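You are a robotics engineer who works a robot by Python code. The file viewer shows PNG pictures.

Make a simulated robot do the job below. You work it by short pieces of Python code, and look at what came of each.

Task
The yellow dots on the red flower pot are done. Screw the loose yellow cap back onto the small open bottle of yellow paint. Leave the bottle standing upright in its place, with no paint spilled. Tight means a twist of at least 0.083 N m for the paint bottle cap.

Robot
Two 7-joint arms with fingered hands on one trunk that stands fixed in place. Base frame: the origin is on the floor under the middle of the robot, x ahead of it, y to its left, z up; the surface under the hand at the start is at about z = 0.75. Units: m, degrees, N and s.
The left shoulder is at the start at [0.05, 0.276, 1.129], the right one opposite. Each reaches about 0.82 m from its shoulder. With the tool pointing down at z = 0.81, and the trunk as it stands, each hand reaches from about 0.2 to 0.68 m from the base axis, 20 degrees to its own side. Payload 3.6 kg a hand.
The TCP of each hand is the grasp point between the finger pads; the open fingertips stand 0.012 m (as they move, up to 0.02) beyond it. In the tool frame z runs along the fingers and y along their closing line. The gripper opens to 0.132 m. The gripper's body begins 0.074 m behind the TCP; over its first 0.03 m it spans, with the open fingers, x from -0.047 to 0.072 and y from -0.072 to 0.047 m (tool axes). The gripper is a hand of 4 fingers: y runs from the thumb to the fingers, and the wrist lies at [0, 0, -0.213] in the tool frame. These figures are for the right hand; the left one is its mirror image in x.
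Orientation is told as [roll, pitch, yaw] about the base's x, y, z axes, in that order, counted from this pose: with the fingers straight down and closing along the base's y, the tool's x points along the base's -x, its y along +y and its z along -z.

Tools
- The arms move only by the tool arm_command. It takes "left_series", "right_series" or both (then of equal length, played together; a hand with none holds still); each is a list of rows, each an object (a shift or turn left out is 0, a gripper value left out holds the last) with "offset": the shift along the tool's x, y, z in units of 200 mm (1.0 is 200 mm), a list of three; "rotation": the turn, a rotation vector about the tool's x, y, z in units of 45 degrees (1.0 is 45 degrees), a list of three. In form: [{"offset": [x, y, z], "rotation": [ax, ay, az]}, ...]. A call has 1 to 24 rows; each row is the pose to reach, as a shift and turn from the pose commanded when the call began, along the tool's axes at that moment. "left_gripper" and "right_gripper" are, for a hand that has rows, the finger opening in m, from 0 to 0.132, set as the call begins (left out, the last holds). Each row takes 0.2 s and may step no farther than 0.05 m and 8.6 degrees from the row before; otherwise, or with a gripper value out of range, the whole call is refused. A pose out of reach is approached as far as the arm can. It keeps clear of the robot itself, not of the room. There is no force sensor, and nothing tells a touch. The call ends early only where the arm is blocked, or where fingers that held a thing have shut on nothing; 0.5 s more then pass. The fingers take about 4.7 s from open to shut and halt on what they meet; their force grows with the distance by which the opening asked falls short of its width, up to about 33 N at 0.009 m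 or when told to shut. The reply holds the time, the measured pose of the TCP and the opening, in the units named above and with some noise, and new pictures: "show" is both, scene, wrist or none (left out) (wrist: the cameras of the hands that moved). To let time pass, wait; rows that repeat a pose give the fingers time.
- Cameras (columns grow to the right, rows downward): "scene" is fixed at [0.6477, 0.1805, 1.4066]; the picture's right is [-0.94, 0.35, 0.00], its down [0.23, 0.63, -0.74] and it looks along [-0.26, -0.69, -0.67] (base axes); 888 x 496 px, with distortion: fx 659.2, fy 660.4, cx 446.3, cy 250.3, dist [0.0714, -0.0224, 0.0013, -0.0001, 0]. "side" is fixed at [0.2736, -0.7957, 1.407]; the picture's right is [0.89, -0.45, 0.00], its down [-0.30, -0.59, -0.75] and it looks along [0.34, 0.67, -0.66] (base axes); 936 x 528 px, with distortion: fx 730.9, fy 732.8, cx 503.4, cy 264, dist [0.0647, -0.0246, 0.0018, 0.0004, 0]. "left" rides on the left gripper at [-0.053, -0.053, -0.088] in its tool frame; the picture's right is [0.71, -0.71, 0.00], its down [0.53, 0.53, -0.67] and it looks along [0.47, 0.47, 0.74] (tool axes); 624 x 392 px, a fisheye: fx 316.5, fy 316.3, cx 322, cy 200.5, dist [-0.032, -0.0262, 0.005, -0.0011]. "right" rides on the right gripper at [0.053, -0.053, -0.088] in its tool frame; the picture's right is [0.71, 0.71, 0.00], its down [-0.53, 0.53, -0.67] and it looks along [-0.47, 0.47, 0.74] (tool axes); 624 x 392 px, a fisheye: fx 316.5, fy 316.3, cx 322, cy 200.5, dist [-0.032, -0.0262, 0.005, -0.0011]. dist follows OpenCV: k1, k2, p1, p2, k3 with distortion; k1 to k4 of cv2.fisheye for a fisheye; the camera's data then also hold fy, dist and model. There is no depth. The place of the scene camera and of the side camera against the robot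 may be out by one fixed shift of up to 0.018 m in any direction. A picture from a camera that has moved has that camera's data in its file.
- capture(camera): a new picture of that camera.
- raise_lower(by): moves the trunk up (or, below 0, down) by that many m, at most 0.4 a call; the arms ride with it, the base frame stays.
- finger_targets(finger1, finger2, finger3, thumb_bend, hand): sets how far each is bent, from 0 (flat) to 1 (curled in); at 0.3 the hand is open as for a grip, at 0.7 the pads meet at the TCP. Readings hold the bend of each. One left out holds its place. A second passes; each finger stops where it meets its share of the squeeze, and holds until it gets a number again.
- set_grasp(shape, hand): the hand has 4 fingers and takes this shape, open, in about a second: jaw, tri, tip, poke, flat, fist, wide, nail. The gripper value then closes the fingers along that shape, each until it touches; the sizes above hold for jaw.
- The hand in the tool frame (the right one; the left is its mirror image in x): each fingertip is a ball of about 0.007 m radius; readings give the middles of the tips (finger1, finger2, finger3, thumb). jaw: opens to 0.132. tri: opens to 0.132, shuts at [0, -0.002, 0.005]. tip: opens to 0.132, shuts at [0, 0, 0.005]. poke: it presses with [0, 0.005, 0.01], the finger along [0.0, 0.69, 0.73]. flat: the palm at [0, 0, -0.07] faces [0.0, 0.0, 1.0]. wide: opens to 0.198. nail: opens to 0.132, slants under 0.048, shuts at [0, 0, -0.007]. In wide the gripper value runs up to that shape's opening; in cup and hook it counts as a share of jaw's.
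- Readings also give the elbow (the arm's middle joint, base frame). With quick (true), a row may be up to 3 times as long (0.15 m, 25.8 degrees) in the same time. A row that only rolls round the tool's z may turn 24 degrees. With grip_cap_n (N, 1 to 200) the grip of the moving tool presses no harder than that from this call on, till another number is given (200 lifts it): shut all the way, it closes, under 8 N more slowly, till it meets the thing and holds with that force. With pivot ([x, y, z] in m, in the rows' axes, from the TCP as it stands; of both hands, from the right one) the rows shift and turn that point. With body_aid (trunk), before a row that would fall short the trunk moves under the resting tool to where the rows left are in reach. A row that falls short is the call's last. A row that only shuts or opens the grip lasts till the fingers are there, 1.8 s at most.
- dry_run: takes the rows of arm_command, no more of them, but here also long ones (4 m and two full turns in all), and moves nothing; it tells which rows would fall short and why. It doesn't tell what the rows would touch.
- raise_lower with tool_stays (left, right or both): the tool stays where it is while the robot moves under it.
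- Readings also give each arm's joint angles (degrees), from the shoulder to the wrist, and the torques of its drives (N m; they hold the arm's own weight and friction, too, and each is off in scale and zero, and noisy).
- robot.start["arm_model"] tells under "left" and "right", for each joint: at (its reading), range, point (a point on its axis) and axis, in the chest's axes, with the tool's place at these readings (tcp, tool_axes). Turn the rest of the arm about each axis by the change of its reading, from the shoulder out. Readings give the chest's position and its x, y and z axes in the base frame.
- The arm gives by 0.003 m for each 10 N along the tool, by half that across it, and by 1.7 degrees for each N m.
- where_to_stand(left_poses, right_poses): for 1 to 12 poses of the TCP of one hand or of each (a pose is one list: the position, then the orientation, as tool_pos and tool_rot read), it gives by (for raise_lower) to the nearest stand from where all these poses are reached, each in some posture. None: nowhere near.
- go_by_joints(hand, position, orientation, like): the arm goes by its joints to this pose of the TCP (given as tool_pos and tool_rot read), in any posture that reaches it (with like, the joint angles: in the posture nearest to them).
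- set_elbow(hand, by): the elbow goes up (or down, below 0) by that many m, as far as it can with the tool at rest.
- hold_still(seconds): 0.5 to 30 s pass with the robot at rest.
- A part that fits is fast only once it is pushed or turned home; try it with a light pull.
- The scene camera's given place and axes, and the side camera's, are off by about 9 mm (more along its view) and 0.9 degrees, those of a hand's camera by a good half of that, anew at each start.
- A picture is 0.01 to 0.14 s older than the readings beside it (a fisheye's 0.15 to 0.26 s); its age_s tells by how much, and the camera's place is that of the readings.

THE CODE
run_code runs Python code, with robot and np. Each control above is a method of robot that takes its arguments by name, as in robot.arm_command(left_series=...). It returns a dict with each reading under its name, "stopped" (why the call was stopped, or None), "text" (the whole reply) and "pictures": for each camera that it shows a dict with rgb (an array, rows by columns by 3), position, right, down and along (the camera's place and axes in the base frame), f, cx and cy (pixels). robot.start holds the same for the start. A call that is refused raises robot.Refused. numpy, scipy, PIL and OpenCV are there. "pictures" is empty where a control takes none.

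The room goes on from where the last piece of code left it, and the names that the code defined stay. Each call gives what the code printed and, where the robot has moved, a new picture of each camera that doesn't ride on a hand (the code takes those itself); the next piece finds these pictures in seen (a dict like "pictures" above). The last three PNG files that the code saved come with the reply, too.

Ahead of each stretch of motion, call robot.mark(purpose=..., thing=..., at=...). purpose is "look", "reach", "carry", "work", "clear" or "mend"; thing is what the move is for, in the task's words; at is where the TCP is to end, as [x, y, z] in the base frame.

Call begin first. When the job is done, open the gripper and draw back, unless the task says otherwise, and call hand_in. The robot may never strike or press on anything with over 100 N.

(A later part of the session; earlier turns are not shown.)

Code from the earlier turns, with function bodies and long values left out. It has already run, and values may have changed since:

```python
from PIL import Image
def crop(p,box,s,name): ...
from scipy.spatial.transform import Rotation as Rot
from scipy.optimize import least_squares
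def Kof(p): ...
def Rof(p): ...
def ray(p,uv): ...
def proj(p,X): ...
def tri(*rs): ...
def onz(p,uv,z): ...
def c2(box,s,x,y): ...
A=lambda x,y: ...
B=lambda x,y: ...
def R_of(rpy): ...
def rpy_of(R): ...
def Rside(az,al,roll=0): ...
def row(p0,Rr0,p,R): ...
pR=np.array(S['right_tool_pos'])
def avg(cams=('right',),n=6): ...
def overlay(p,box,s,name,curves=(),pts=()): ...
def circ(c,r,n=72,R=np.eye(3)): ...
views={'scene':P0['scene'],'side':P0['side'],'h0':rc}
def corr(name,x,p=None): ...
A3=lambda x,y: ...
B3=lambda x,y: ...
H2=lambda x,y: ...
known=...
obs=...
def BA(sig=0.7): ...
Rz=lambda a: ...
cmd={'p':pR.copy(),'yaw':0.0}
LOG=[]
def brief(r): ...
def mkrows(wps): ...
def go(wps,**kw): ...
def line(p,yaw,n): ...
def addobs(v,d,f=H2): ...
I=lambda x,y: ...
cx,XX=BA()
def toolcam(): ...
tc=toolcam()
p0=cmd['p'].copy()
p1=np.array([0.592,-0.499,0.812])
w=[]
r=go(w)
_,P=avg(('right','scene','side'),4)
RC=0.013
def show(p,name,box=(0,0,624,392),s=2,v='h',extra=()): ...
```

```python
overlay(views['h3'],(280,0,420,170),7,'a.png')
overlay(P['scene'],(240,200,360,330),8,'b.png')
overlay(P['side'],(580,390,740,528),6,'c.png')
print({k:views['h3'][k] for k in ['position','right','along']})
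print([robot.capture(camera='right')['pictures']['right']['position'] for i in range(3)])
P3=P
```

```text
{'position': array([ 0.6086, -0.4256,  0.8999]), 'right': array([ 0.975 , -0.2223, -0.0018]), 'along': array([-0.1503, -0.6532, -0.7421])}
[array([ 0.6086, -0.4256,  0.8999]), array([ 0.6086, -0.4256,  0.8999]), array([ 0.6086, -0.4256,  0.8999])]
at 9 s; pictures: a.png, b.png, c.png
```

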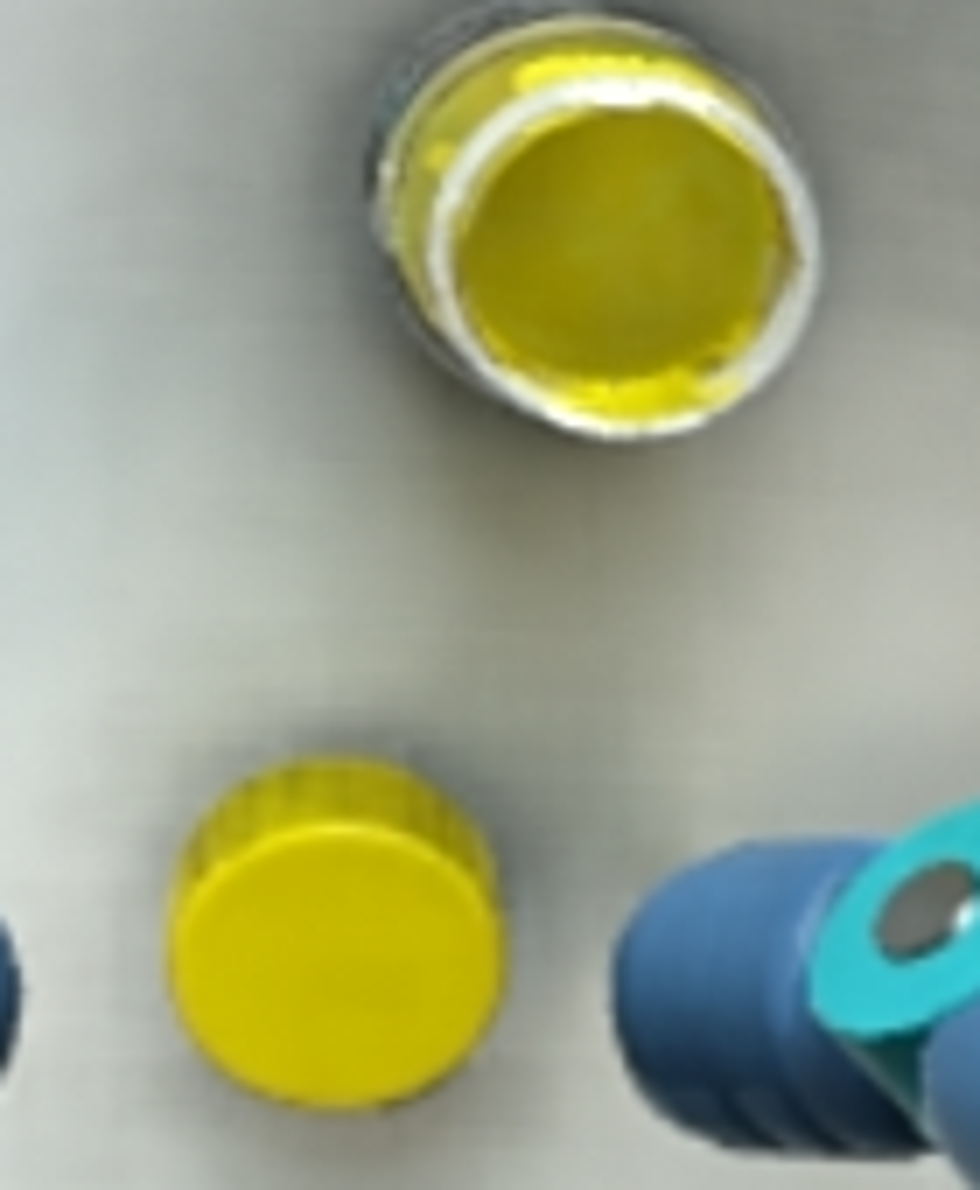

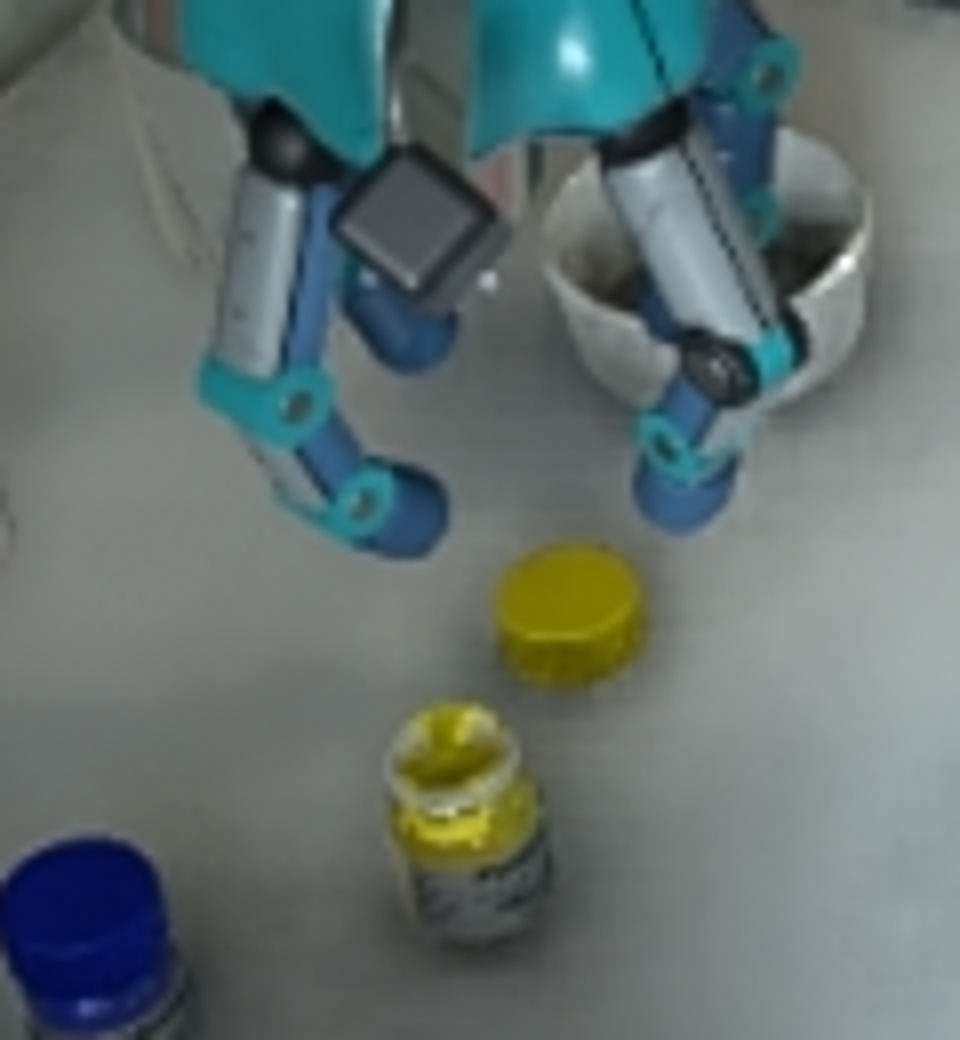

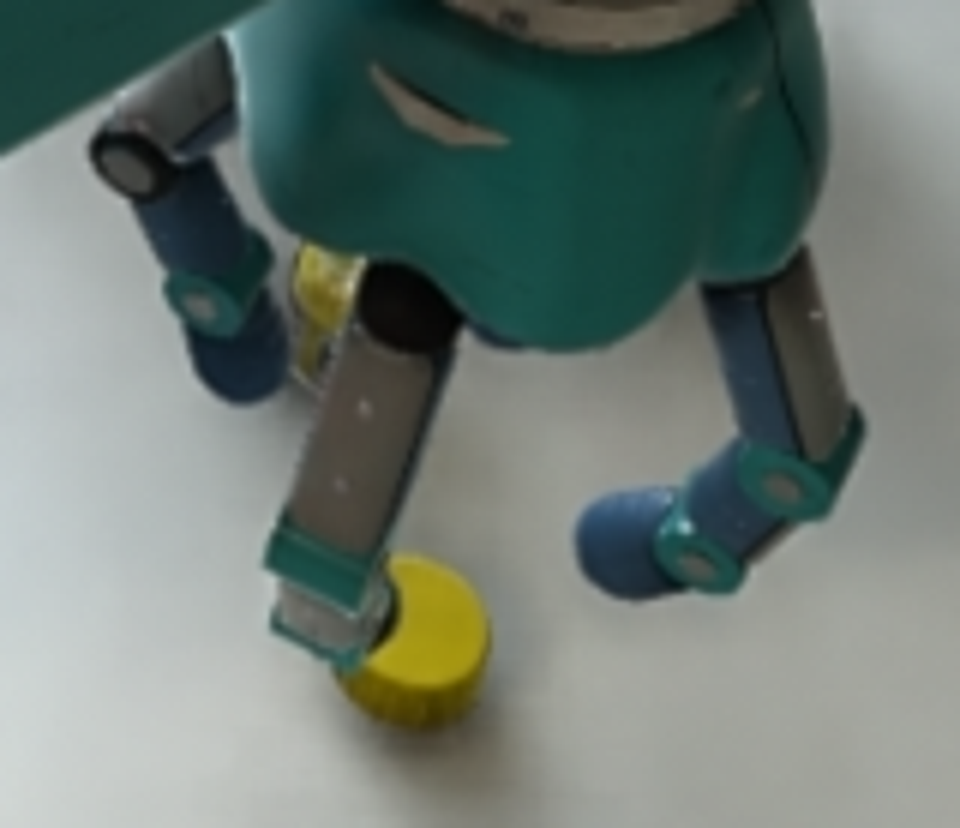

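```python
def fitcirc(p,uvs,z):
    X=np.array([onz(p,uv,z) for uv in uvs])[:,:2]
    s=least_squares(lambda q:np.linalg.norm(X-q[:2],axis=1)-q[2],np.r_[X.mean(0),0.01]); return s.x,np.abs(s.fun).max()
C7=lambda x,y:c2((280,0),7,x,y)
rim3=[C7(*q) for q in [(625,75),(426,255),(823,260),(630,438),(480,128),(765,125),(765,388),(480,378)]]
cap3=[C7(*q) for q in [(335,819),(166,960),(506,960),(338,1110),(215,862),(458,862),(215,1066),(458,1066)]]
h3=corr('h3',cx)
m,e=fitcirc(h3,rim3,0.783);print(m,e); obs['mouth']['h3']=proj(h3,[m[0],m[1],0.783])[0]
c,e=fitcirc(h3,cap3,0.762);print(c,e); obs['cap']['h3']=proj(h3,[c[0],c[1],0.762])[0]
addobs('h3',{'paper2':(272,482),'paper3':(144,573),'mat2':(669,639),'green':(160,62),'whitetin':(143,167),'black':(84,138),'card1':(1116,155),'card2':(1176,236)})
addobs('scene',{'card1':(403,630),'card2':(337,613)})
r3=LOG[-1][1]; p3=np.array(r3['right_tool_pos']);R3=R_of(r3['right_tool_rot']); t3=p3+np.array(r3['right_fingertips'])@R3.T
S8=lambda x,y:c2((240,200),8,x,y); D6=lambda x,y:c2((580,390),6,x,y)
known2=[(v,P_,uv,s,'h0') for v,P_,uv,s in known]
known2+=[('scene',t3[0],S8(405,513),.7,'h3'),('scene',t3[3],S8(680,490),.7,'h3'),('scene',t3[1],S8(412,330),.7,'h3'),('side',t3[1],D6(627,545),.8,'h3'),('side',t3[3],D6(241,357),.8,'h3'),
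('h3',t3[0],H2(778,285),2,'h3'),('h3',t3[3],H2(523,283),2,'h3'),('h3',t3[2],H2(548,461),2,'h3'),('h3',t3[1],H2(750,460),2,'h3')]
def BA2(sig=0.6):
    names=list(obs); hv=[v for v in views if v[0]=='h']; nh=len(hv)
    X0=np.array([tri(*[ray(corr(v,cx),uv) for v,uv in obs[n].items()])[0] for n in names])
    pri=np.r_[[.005,.005,.009],[.009]*3,[.005,.005,.009],[.009]*3,[.003,.003,.005],[.006]*3,[.008]*3,([.0005]*3+[.002]*3)*nh]
    N=len(pri)
    def cams(x):
        cs={v:corr(v,x) for v in views}
        for i,v in enumerate(hv):
            d=x[21+6*i:27+6*i];p=cs[v];R=Rot.from_rotvec(d[3:]).as_matrix()@Rof(p)
            p.update(position=p['position']+d[:3],right=R[:,0],down=R[:,1],along=R[:,2])
        return cs
    def res(z):
        x=z[:N];X=z[N:].reshape(-1,3); cs=cams(x); r=[x/pri]
        for v,P_,uv,s,h in known2:
            if v[0]=='h': r.append((proj(corr(v,x),P_)[0]-uv)/s)
            else: i=hv.index(h); r.append((proj(cs[v],P_+x[21+6*i:24+6*i])[0]-uv)/s)
        for n,P_ in zip(names,X):
            for v,uv in obs[n].items(): r.append((proj(cs[v],P_)[0]-uv)/sig)
        zz=np.array([P_[2] for n,P_ in zip(names,X) if n.startswith('paper')]); r.append((zz-zz.mean())/0.0003)
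        return np.concatenate(r)
    s=least_squares(res,np.r_[cx,np.zeros(6*nh),X0.ravel()],x_scale=0.01)
    C=np.sqrt(np.diag(np.linalg.inv(s.jac.T@s.jac)))
    print('cost',s.cost,len(s.fun)-len(s.x)); print(s.x[:18].reshape(3,6),s.x[18:21]); print(C[12:18]); print(s.x[21:N].reshape(-1,6))
    X=dict(zip(names,s.x[N:].reshape(-1,3)));cs=cams(s.x)
    for i,n in enumerate(names): print(n,X[n],C[N+3*i:N+3+3*i],{v:np.round(proj(cs[v],X[n])[0]-uv,1).tolist() for v,uv in obs[n].items()})
    return s.x[:21],X,cs
cx,XX,CS=BA2()
print(fitcirc(CS['h3'],rim3,XX['mouth'][2]),fitcirc(CS['h3'],cap3,XX['cap'][2]))
c=XX['cap'];rr=fitcirc(CS['h3'],cap3,c[2])[0][2]
for v,uv in [('h3',C7(335,755)),('scene',S8(568,689)),('side',B(352,790))]:
    print(v,[(h,round(float(np.linalg.norm(onz(CS[v],uv,c[2]-h)[:2]-c[:2])-rr),4)) for h in (0.009,0.010,0.011,0.012,0.013)])
```

```text
[ 0.6209 -0.4499  0.0108] 0.0001463101157009282
[ 0.5935 -0.5032  0.0124] 8.919167507000399e-05
cost 39.67690865914842 110
[[ 0.001   0.0006  0.0086  0.0026  0.0028 -0.0001]
 [ 0.002  -0.0027  0.0063  0.0038  0.0022 -0.0155]
 [-0.0009 -0.0028 -0.0036  0.0037  0.0031  0.0067]] [ 0.0047  0.0022 -0.0039]
[0.0004 0.0004 0.0005 0.0022 0.0021 0.0021]
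[[ 0.0003  0.0001  0.0002  0.0013 -0.0008 -0.0009]
 [ 0.0002 -0.0001 -0.0005  0.0008 -0.0008  0.0008]
 [-0.0002  0.0001  0.0005  0.0001  0.001   0.0004]
 [-0.0004 -0.0001 -0.0001  0.0013 -0.0014 -0.0007]]
cap [ 0.5935 -0.5016  0.7617] [0.0005 0.0006 0.0009] {'scene': [0.1, 0.1], 'side': [-0.0, -0.0], 'h3': [0.1, 0.1]}
mouth [ 0.6207 -0.4485  0.7826] [0.0005 0.0005 0.0009] {'scene': [-0.0, -0.1], 'side': [0.2, 0.1], 'h3': [-0.1, -0.1]}
blue [ 0.6803 -0.4332  0.7883] [0.0008 0.0008 0.001 ] {'scene': [-0.1, -0.0], 'side': [-0.1, 0.0]}
red [ 0.4893 -0.3793  0.7886] [0.0005 0.0005 0.0008] {'scene': [-0.1, 0.5], 'side': [0.4, 0.0], 'h0': [0.2, 0.1], 'h1': [0.5, -0.1], 'h2': [-0.2, 0.4]}
green [ 0.5081 -0.3994  0.7895] [0.0004 0.0004 0.0007] {'scene': [0.5, 0.0], 'side': [0.3, -0.1], 'h0': [0.0, 0.3], 'h1': [0.6, 0.5], 'h2': [-0.1, -0.1], 'h3': [0.1, -0.2]}
whitetin [ 0.4892 -0.4199  0.7893] [0.0005 0.0004 0.0007] {'scene': [0.3, 0.4], 'side': [-0.0, 0.4], 'h0': [0.4, 0.4], 'h1': [-0.2, -0.9], 'h3': [-0.2, 0.5]}
black [ 0.47   -0.4004  0.7885] [0.0005 0.0005 0.0007] {'side': [-0.0, 0.2], 'h0': [-0.4, -0.3], 'h1': [-0.4, -0.2], 'h3': [-0.3, -0.1]}
paper1 [ 0.3264 -0.2781  0.7504] [0.0007 0.0008 0.0009] {'scene': [-0.4, -0.6], 'side': [-0.2, -0.1], 'h0': [0.3, 0.5]}
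paper2 [ 0.4163 -0.5593  0.7507] [0.0006 0.0007 0.0009] {'scene': [-0.0, -0.3], 'h0': [-0.2, -0.0], 'h1': [-0.1, 0.6], 'h3': [0.5, -0.6]}
paper3 [ 0.2181 -0.6233  0.7507] [0.0013 0.0012 0.0009] {'h1': [0.7, 0.0], 'scene': [0.1, 0.2], 'h3': [-0.1, -0.7]}
mat1 [ 0.4626 -0.6264  0.7513] [0.0007 0.0009 0.0011] {'h1': [-0.8, -0.2], 'h2': [0.5, -0.0], 'scene': [0.5, 0.0], 'h0': [-0.4, -0.2]}
mat2 [ 0.5536 -0.7185  0.7502] [0.0008 0.0014 0.0012] {'h1': [-0.7, 0.1], 'h2': [-0.0, -0.0], 'scene': [-0.5, 0.2], 'h0': [-0.1, -0.4], 'h3': [0.1, 0.6]}
mat3 [ 0.3209 -0.7673  0.7499] [0.0036 0.0044 0.0037] {'h1': [0.2, -0.1], 'h2': [-0.2, 0.1]}
card1 [ 0.7414 -0.4873  0.7502] [0.001  0.001  0.0014] {'h3': [0.0, 0.0], 'scene': [0.0, 0.0]}
card2 [ 0.7803 -0.519   0.75  ] [0.0011 0.0013 0.0014] {'h3': [-0.1, -0.2], 'scene': [-0.2, -0.3]}
(array([ 0.6207, -0.4486,  0.0107]), np.float64(0.00014222993502078889)) (array([ 0.5935, -0.5016,  0.0123]), np.float64(9.400206651617032e-05))
h3 [(0.009, 0.0008), (0.01, 0.0004), (0.011, -0.0001), (0.012, -0.0006), (0.013, -0.001)]
scene [(0.009, 0.0022), (0.01, 0.0012), (0.011, 0.0002), (0.012, -0.0008), (0.013, -0.0018)]
side [(0.009, 0.0012), (0.01, 0.0006), (0.011, 0.0001), (0.012, -0.0005), (0.013, -0.0011)]
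at 9 s; pictures: none, as the robot has not moved
```

```python
g=np.array([0.5933,-0.5021,0.7641])
w=[(np.array([0.5928,-0.501,0.796]),211),(np.r_[g[:2],0.780],210),(np.r_[g[:2],0.769],210),(g,210)]
r=go(w,right_gripper=0.037)
views['h4']=avg(('right',),3)[1]['right']
RC=0.0123
show(views['h4'],'a.png')
if r['stopped'] is None:
    r=go([(g,210)],right_gripper=0.0,grip_cap_n=25)
    _,P5=avg(('right','scene','side'),3)
    show(P5['right'],'b.png')
```

```text
stopped None | cmd {'p': array([ 0.5933, -0.5021,  0.7641]), 'yaw': 210.0}
t: 10.1
right_tool_pos: [0.5939, -0.5019, 0.7625]
right_tool_rot: [0.1, -0.3, -150.1]
right_opening: 0.0365
right_shape: jaw
right_bend: [0.59, 0.59, 0.59, 0.59]
right_fingertips: [[0.0249, -0.0013, 0.005], [0.0, 0.0251, 0.0044], [-0.0251, -0.0004, 0.0051], [0.0004, -0.0255, 0.0046]]
right_joint angles: [72.6, 59.8, -51.3, 48.1, -100.5, 93.2, -118.3]
right_joint torques: [11.13, 6.45, 3.7, 1.16, -0.06, -0.22, -0.03]
right_elbow: [0.304, -0.481, 0.968]
right joints allow a turn about the tool's z of: [290.0, -50.0]
trunk travel left (down, up): [-0.262, 0.414]
chest position: [0.0275, -0.0006, 0.9841]
chest axes: [[0.9918, 0.0, -0.1279], [0.0, 1.0, 0.0001], [0.1279, -0.0001, 0.9918]]
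stopped None | cmd {'p': array([ 0.5933, -0.5021,  0.7641]), 'yaw': 210.0}
t: 11.8
right_tool_pos: [0.5938, -0.502, 0.7625]
right_tool_rot: [0.0, -0.3, -150.1]
right_opening: 0.0203
right_shape: jaw
right_bend: [0.65, 0.64, 0.65, 0.64]
right_fingertips: [[0.0147, -0.0002, 0.0035], [-0.0002, 0.0163, 0.0039], [-0.0161, 0.0005, 0.0034], [0.0, -0.0133, 0.0042]]
right_joint angles: [72.6, 59.9, -51.3, 48.1, -100.5, 93.2, -118.3]
right_joint torques: [11.43, 5.93, 3.8, 1.21, -0.02, -0.27, -0.02]
right_elbow: [0.304, -0.481, 0.968]
right joints allow a turn about the tool's z of: [290.0, -50.0]
trunk travel left (down, up): [-0.262, 0.414]
chest position: [0.0276, -0.0007, 0.9841]
chest axes: [[0.9918, 0.0, -0.128], [0.0, 1.0, 0.0001], [0.128, -0.0001, 0.9918]]
at 12 s; pictures: scene, side, a.png, b.png
```

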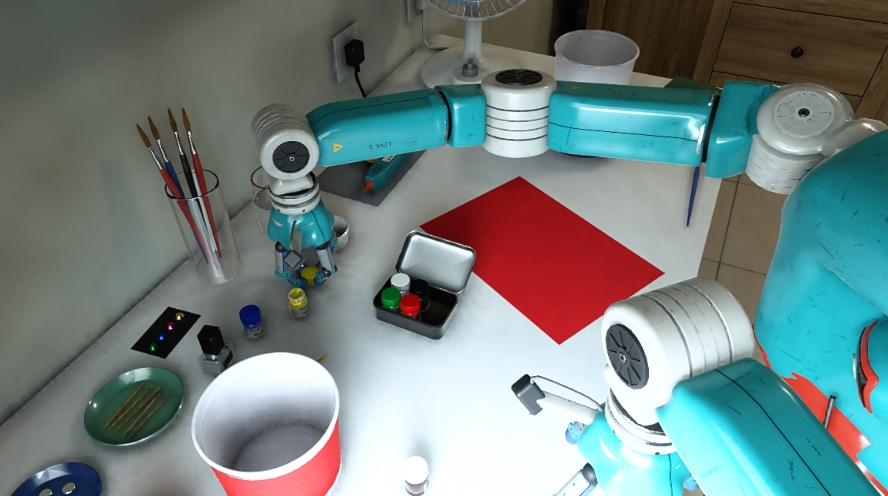

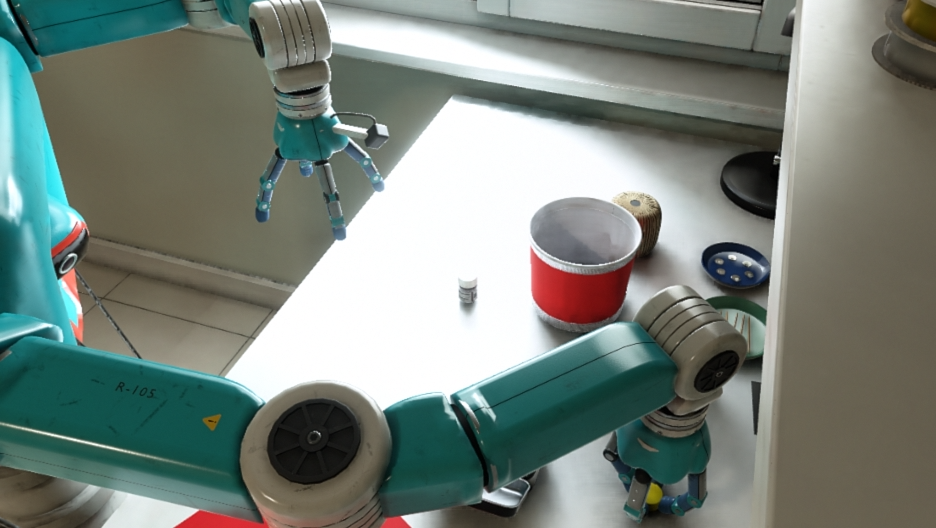

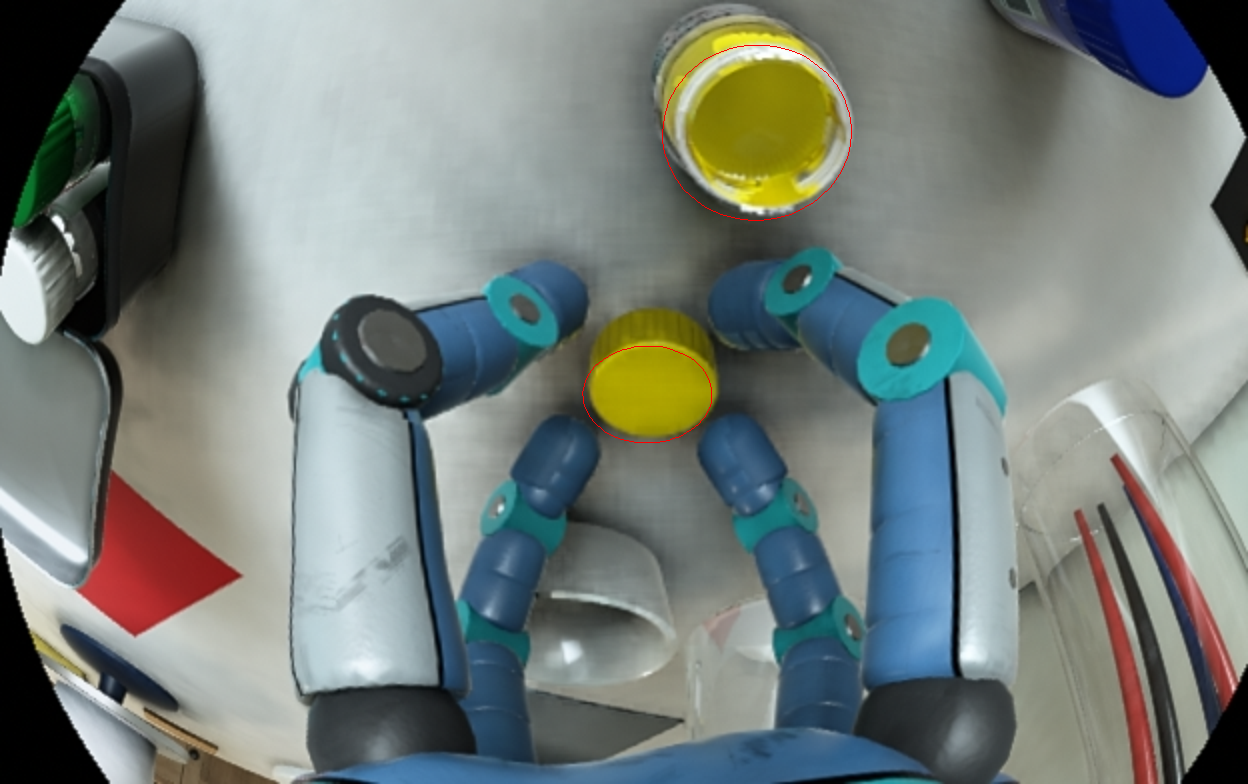

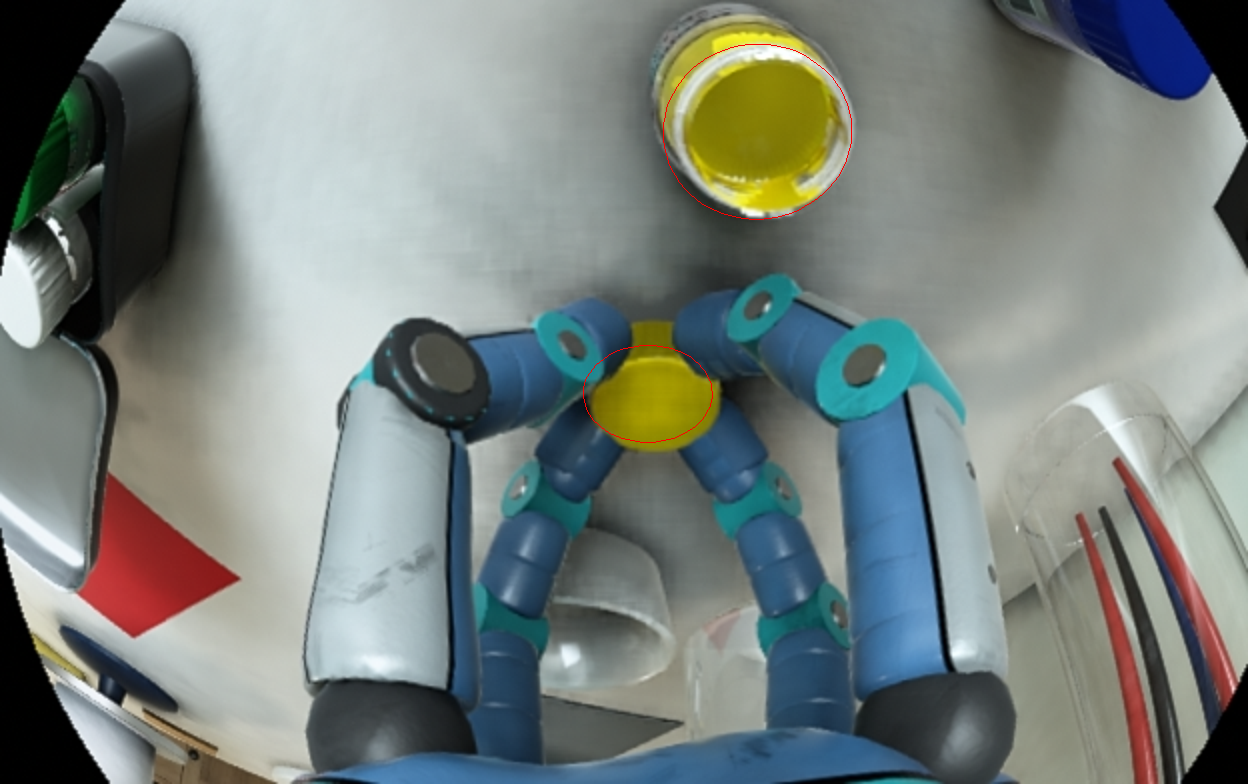

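```python
def side_by_side(ims,name):
    W=sum(i.width for i in ims);H=max(i.height for i in ims);o=Image.new('RGB',(W,H));x=0
    for i in ims: o.paste(i,(x,0));x+=i.width
    o.save(name)
side_by_side([overlay(views['h4'],(280,140,380,240),8,None),overlay(P5['right'],(280,140,380,240),8,None)],'a.png')
side_by_side([overlay(corr('scene',cx,P5['scene']),(275,245,345,325),10,None,curves=[(circ(XX['cap'],RC),'red')]),overlay(corr('side',cx,P5['side']),(615,460,695,528),10,None,curves=[(circ(XX['cap'],RC),'red')])],'b.png')
overlay(views['h4'],(315,0,440,120),8,'c.png')
```

```text
at 12 s; pictures: a.png, b.png, c.png
```

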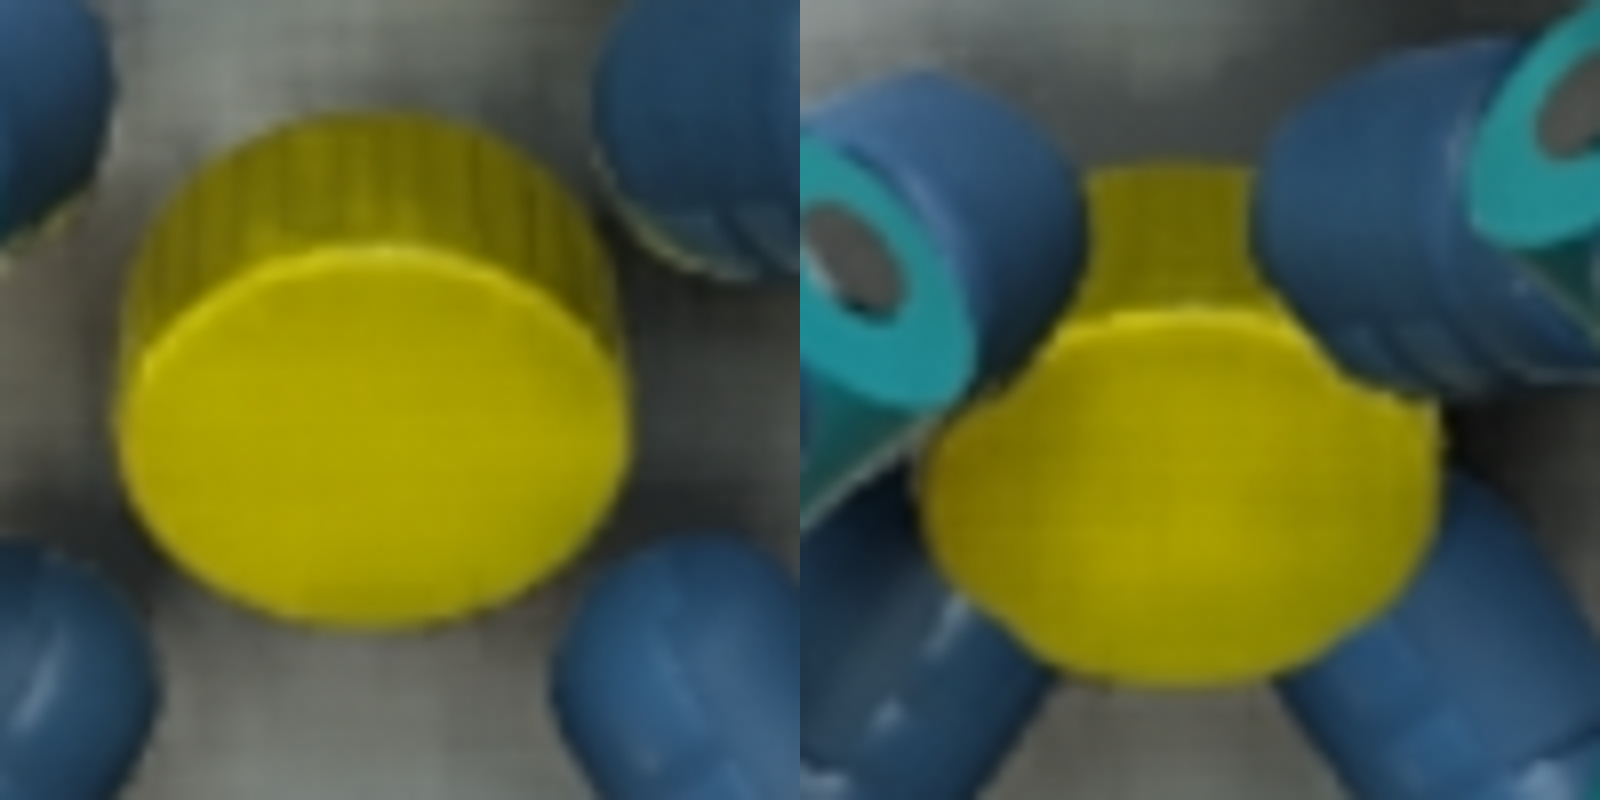

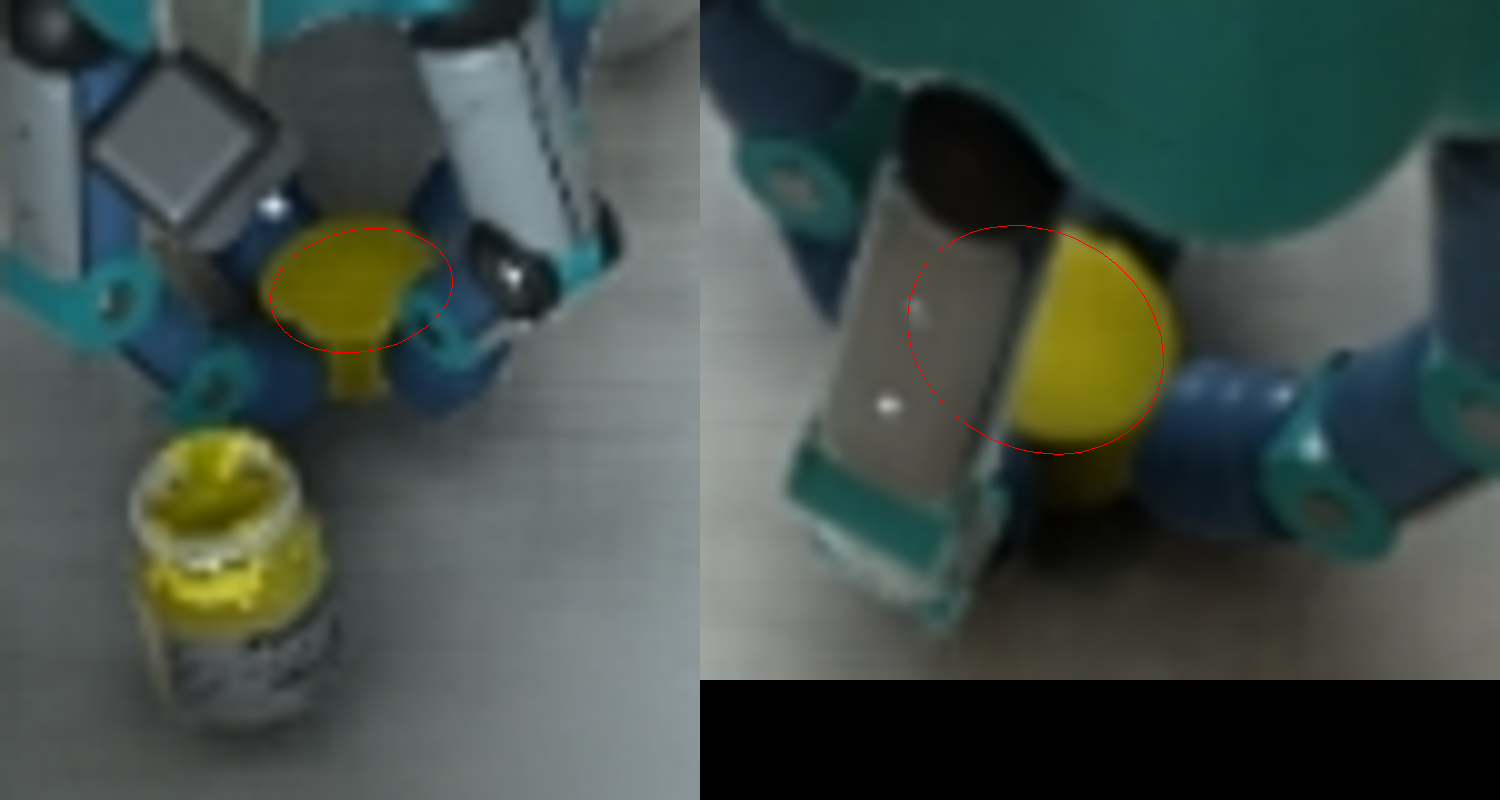

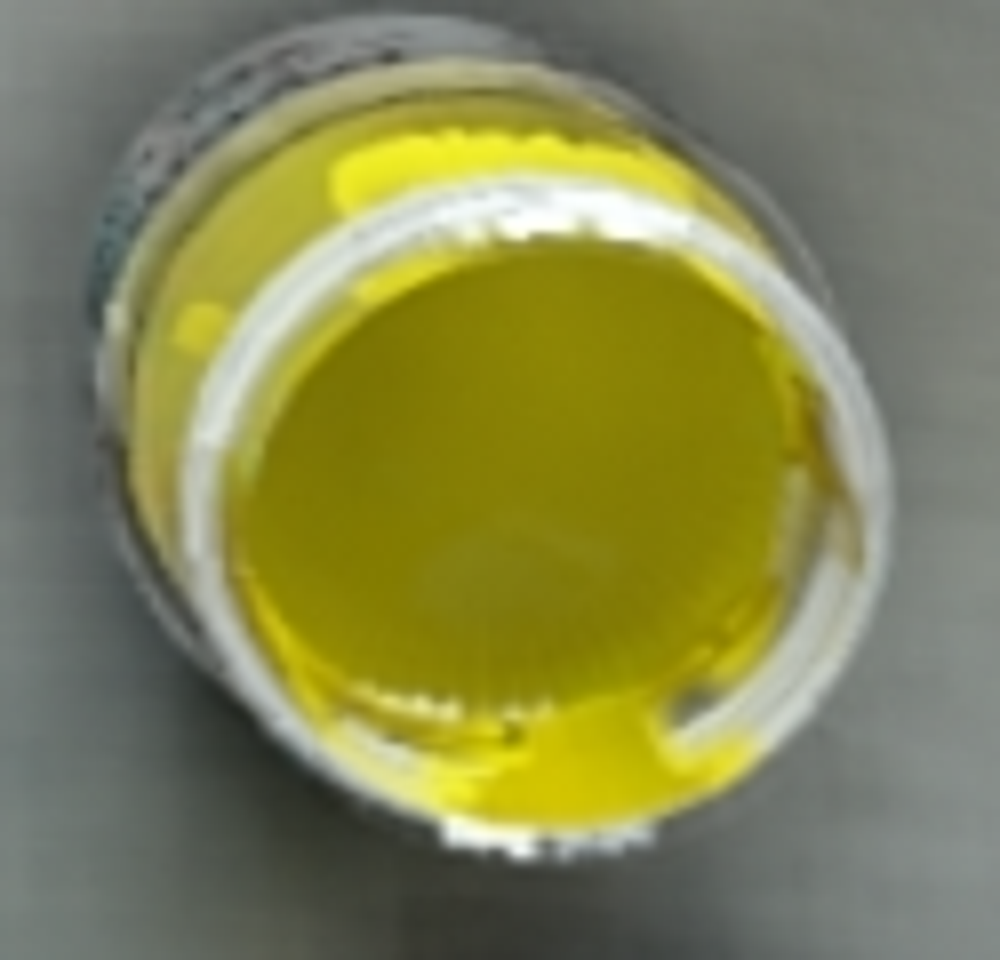

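```python
E8=lambda x,y:c2((280,140),8,x,y); F8=lambda x,y:c2((315,0),8,x,y)
cap4=[E8(*q) for q in [(375,243),(114,430),(632,430),(372,630),(200,304),(550,308),(195,580),(555,578)]]
rim4=[F8(*q) for q in [(540,172),(180,510),(893,500),(545,855),(290,262),(790,275),(790,735),(290,750)]]
h4=corr('h4',cx)
m,e=fitcirc(h4,rim4,0.7826);print(m,e); obs['mouth']['h4']=proj(h4,[m[0],m[1],0.7826])[0]
c,e=fitcirc(h4,cap4,0.7617);print(c,e); obs['cap']['h4']=proj(h4,[c[0],c[1],0.7617])[0]
addobs('h4',{'paper2':(243,576),'paper3':(135,636),'mat2':(685,720),'card1':(1211,205)})
cx,XX,CS=BA2()
print(fitcirc(CS['h4'],rim4,XX['mouth'][2]),fitcirc(CS['h3'],rim3,XX['mouth'][2]),fitcirc(CS['h4'],cap4,XX['cap'][2]))
cap5=[E8(x-800,y) for x,y in [(1182,303),(918,490),(1443,480),(1180,688),(1000,635),(1365,632)]]
for z in [0.7617,0.7627,0.7637,0.7647]: print(z,fitcirc(CS['h4'],cap5,z))
print(tri(ray(CS['scene'],np.array(obs['cap']['scene'])+[-1.0,-1.3]),ray(CS['side'],np.array(obs['cap']['side'])+[1.7,-1.1])))
```

```text
[ 0.6215 -0.448   0.0105] 0.00037407645476996397
[ 0.5948 -0.5007  0.0121] 0.0003535284888114571
cost 41.821703014475986 122
[[ 0.0009  0.0006  0.0082  0.0018  0.0027 -0.0002]
 [ 0.002  -0.0027  0.0062  0.0034  0.0024 -0.0159]
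 [-0.001  -0.0027 -0.0037  0.0043  0.0031  0.0066]] [ 0.0047  0.0023 -0.0034]
[0.0004 0.0004 0.0005 0.0021 0.002  0.002 ]
[[ 0.0003  0.0002  0.0002  0.0015 -0.0009 -0.0009]
 [ 0.0003 -0.0001 -0.0006  0.0008 -0.0011  0.0008]
 [-0.0001  0.0001  0.0003  0.0002  0.0006  0.0005]
 [-0.0001 -0.     -0.0003  0.0015 -0.0018 -0.0004]
 [-0.0005 -0.0001  0.0004 -0.0005  0.0007 -0.0006]]
cap [ 0.594  -0.5016  0.7613] [0.0004 0.0006 0.0007] {'scene': [0.1, 0.2], 'side': [0.1, -0.0], 'h3': [0.3, 0.0], 'h4': [-0.2, 0.0]}
mouth [ 0.621  -0.4484  0.7823] [0.0004 0.0005 0.0009] {'scene': [-0.0, -0.1], 'side': [0.2, 0.1], 'h3': [-0.0, -0.2], 'h4': [-0.0, 0.1]}
blue [ 0.6807 -0.4331  0.7881] [0.0007 0.0008 0.001 ] {'scene': [-0.1, -0.0], 'side': [-0.1, 0.0]}
red [ 0.4895 -0.3792  0.7884] [0.0004 0.0005 0.0007] {'scene': [-0.0, 0.5], 'side': [0.4, -0.0], 'h0': [0.2, 0.1], 'h1': [0.5, -0.1], 'h2': [-0.1, 0.4]}
green [ 0.5083 -0.3993  0.7893] [0.0004 0.0004 0.0007] {'scene': [0.6, -0.0], 'side': [0.3, -0.2], 'h0': [0.0, 0.4], 'h1': [0.6, 0.5], 'h2': [-0.1, -0.1], 'h3': [0.1, -0.2]}
whitetin [ 0.4894 -0.4198  0.789 ] [0.0004 0.0004 0.0007] {'scene': [0.4, 0.4], 'side': [-0.1, 0.4], 'h0': [0.4, 0.4], 'h1': [-0.2, -0.9], 'h3': [-0.2, 0.5]}
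black [ 0.4702 -0.4002  0.7883] [0.0005 0.0005 0.0007] {'side': [-0.0, 0.2], 'h0': [-0.4, -0.3], 'h1': [-0.4, -0.2], 'h3': [-0.3, -0.1]}
paper1 [ 0.3264 -0.2779  0.75  ] [0.0007 0.0008 0.0008] {'scene': [-0.4, -0.5], 'side': [-0.3, -0.0], 'h0': [0.2, 0.5]}
paper2 [ 0.4164 -0.5594  0.7502] [0.0006 0.0006 0.0008] {'scene': [-0.0, -0.3], 'h0': [-0.2, -0.0], 'h1': [-0.1, 0.5], 'h3': [0.6, -0.6], 'h4': [-0.2, 0.1]}
paper3 [ 0.2181 -0.6233  0.7502] [0.0013 0.0011 0.0009] {'h1': [0.7, 0.0], 'scene': [0.2, 0.2], 'h3': [-0.2, -0.7], 'h4': [0.2, 0.1]}
mat1 [ 0.4628 -0.6265  0.7509] [0.0006 0.0009 0.0011] {'h1': [-0.8, -0.2], 'h2': [0.5, -0.1], 'scene': [0.5, -0.0], 'h0': [-0.4, -0.2]}
mat2 [ 0.5539 -0.7188  0.7497] [0.0007 0.0013 0.0011] {'h1': [-0.7, 0.1], 'h2': [-0.0, -0.1], 'scene': [-0.6, 0.1], 'h0': [-0.1, -0.5], 'h3': [0.1, 0.7], 'h4': [-0.1, -0.1]}
mat3 [ 0.3209 -0.7676  0.7494] [0.0036 0.0044 0.0037] {'h1': [0.2, -0.1], 'h2': [-0.2, 0.1]}
card1 [ 0.742  -0.4873  0.7496] [0.0009 0.0009 0.0011] {'h3': [-0.3, 0.0], 'scene': [-0.0, 0.1], 'h4': [0.2, 0.1]}
card2 [ 0.7808 -0.5189  0.7498] [0.0011 0.0012 0.0014] {'h3': [-0.1, -0.2], 'scene': [-0.2, -0.3]}
(array([ 0.621 , -0.4484,  0.0106]), np.float64(0.0003792799142856955)) (array([ 0.621 , -0.4485,  0.0107]), np.float64(0.00014355602226119937)) (array([ 0.594 , -0.5016,  0.0122]), np.float64(0.000353708800719596))
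0.7617 (array([ 0.5936, -0.5048,  0.0127]), np.float64(0.00012131966397732619))
0.7627 (array([ 0.5938, -0.5039,  0.0126]), np.float64(0.0001199820326992368))
0.7637 (array([ 0.594 , -0.503 ,  0.0124]), np.float64(0.00011864440142564901))
0.7647 (array([ 0.5943, -0.5021,  0.0123]), np.float64(0.00011730677013539054))
(array([ 0.5949, -0.5024,  0.7637]), [1.8920413286229904e-05, 1.8920413286475353e-05])
at 12 s; pictures: none, as the robot has not moved
```

```python
robot.mark(purpose='carry',thing='yellow cap',at=[0.620,-0.448,0.786])
b=np.array([0.6200,-0.4482,0.801])
w=[(np.r_[g[:2],0.772],210),(np.r_[g[:2],0.785],210),(np.r_[g[:2],0.798],212)]
for s,z,y in [(0.12,0.807,219),(0.35,0.811,227),(0.6,0.811,235),(0.82,0.809,243),(0.95,0.805,250),(1,0.801,255)]:
    w.append((np.r_[g[:2]+(b-g)[:2]*s,z],y))
r=go(w)
_,P6=avg(('right','scene','side'),3)
show(P6['right'],'a.png')
show(P6['right'],'b.png',box=(265,100,395,240),s=7)
def fixed(P,name,extra=()):
    side_by_side([overlay(corr('scene',cx,P['scene']),(262,255,337,330),10,None,curves=list(extra)),overlay(corr('side',cx,P['side']),(605,395,685,470),10,None,curves=list(extra))],name)
fixed(P6,'c.png')
```

```text
stopped None | cmd {'p': array([ 0.62  , -0.4482,  0.801 ]), 'yaw': 255.0}
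t: 14.2
right_tool_pos: [0.6201, -0.4479, 0.8007]
right_tool_rot: [0.0, -0.4, -105.1]
right_opening: 0.0203
right_shape: jaw
right_bend: [0.65, 0.64, 0.65, 0.64]
right_fingertips: [[0.0147, -0.0002, 0.0035], [-0.0002, 0.0163, 0.0039], [-0.0161, 0.0005, 0.0034], [0.0, -0.0133, 0.0042]]
right_joint angles: [80.7, 54.6, -54.8, 44.8, -100.1, 96.3, -159.1]
right_joint torques: [12.34, 5.15, 3.41, 1.04, -0.1, -0.28, -0.05]
right_elbow: [0.3327, -0.4477, 0.9901]
right joints allow a turn about the tool's z of: [330.0, -10.0]
trunk travel left (down, up): [-0.262, 0.414]
chest position: [0.0276, -0.0007, 0.9841]
chest axes: [[0.9918, 0.0, -0.128], [0.0, 1.0, 0.0001], [0.128, -0.0001, 0.9918]]
at 14 s; pictures: scene, side, a.png, b.png, c.png
```

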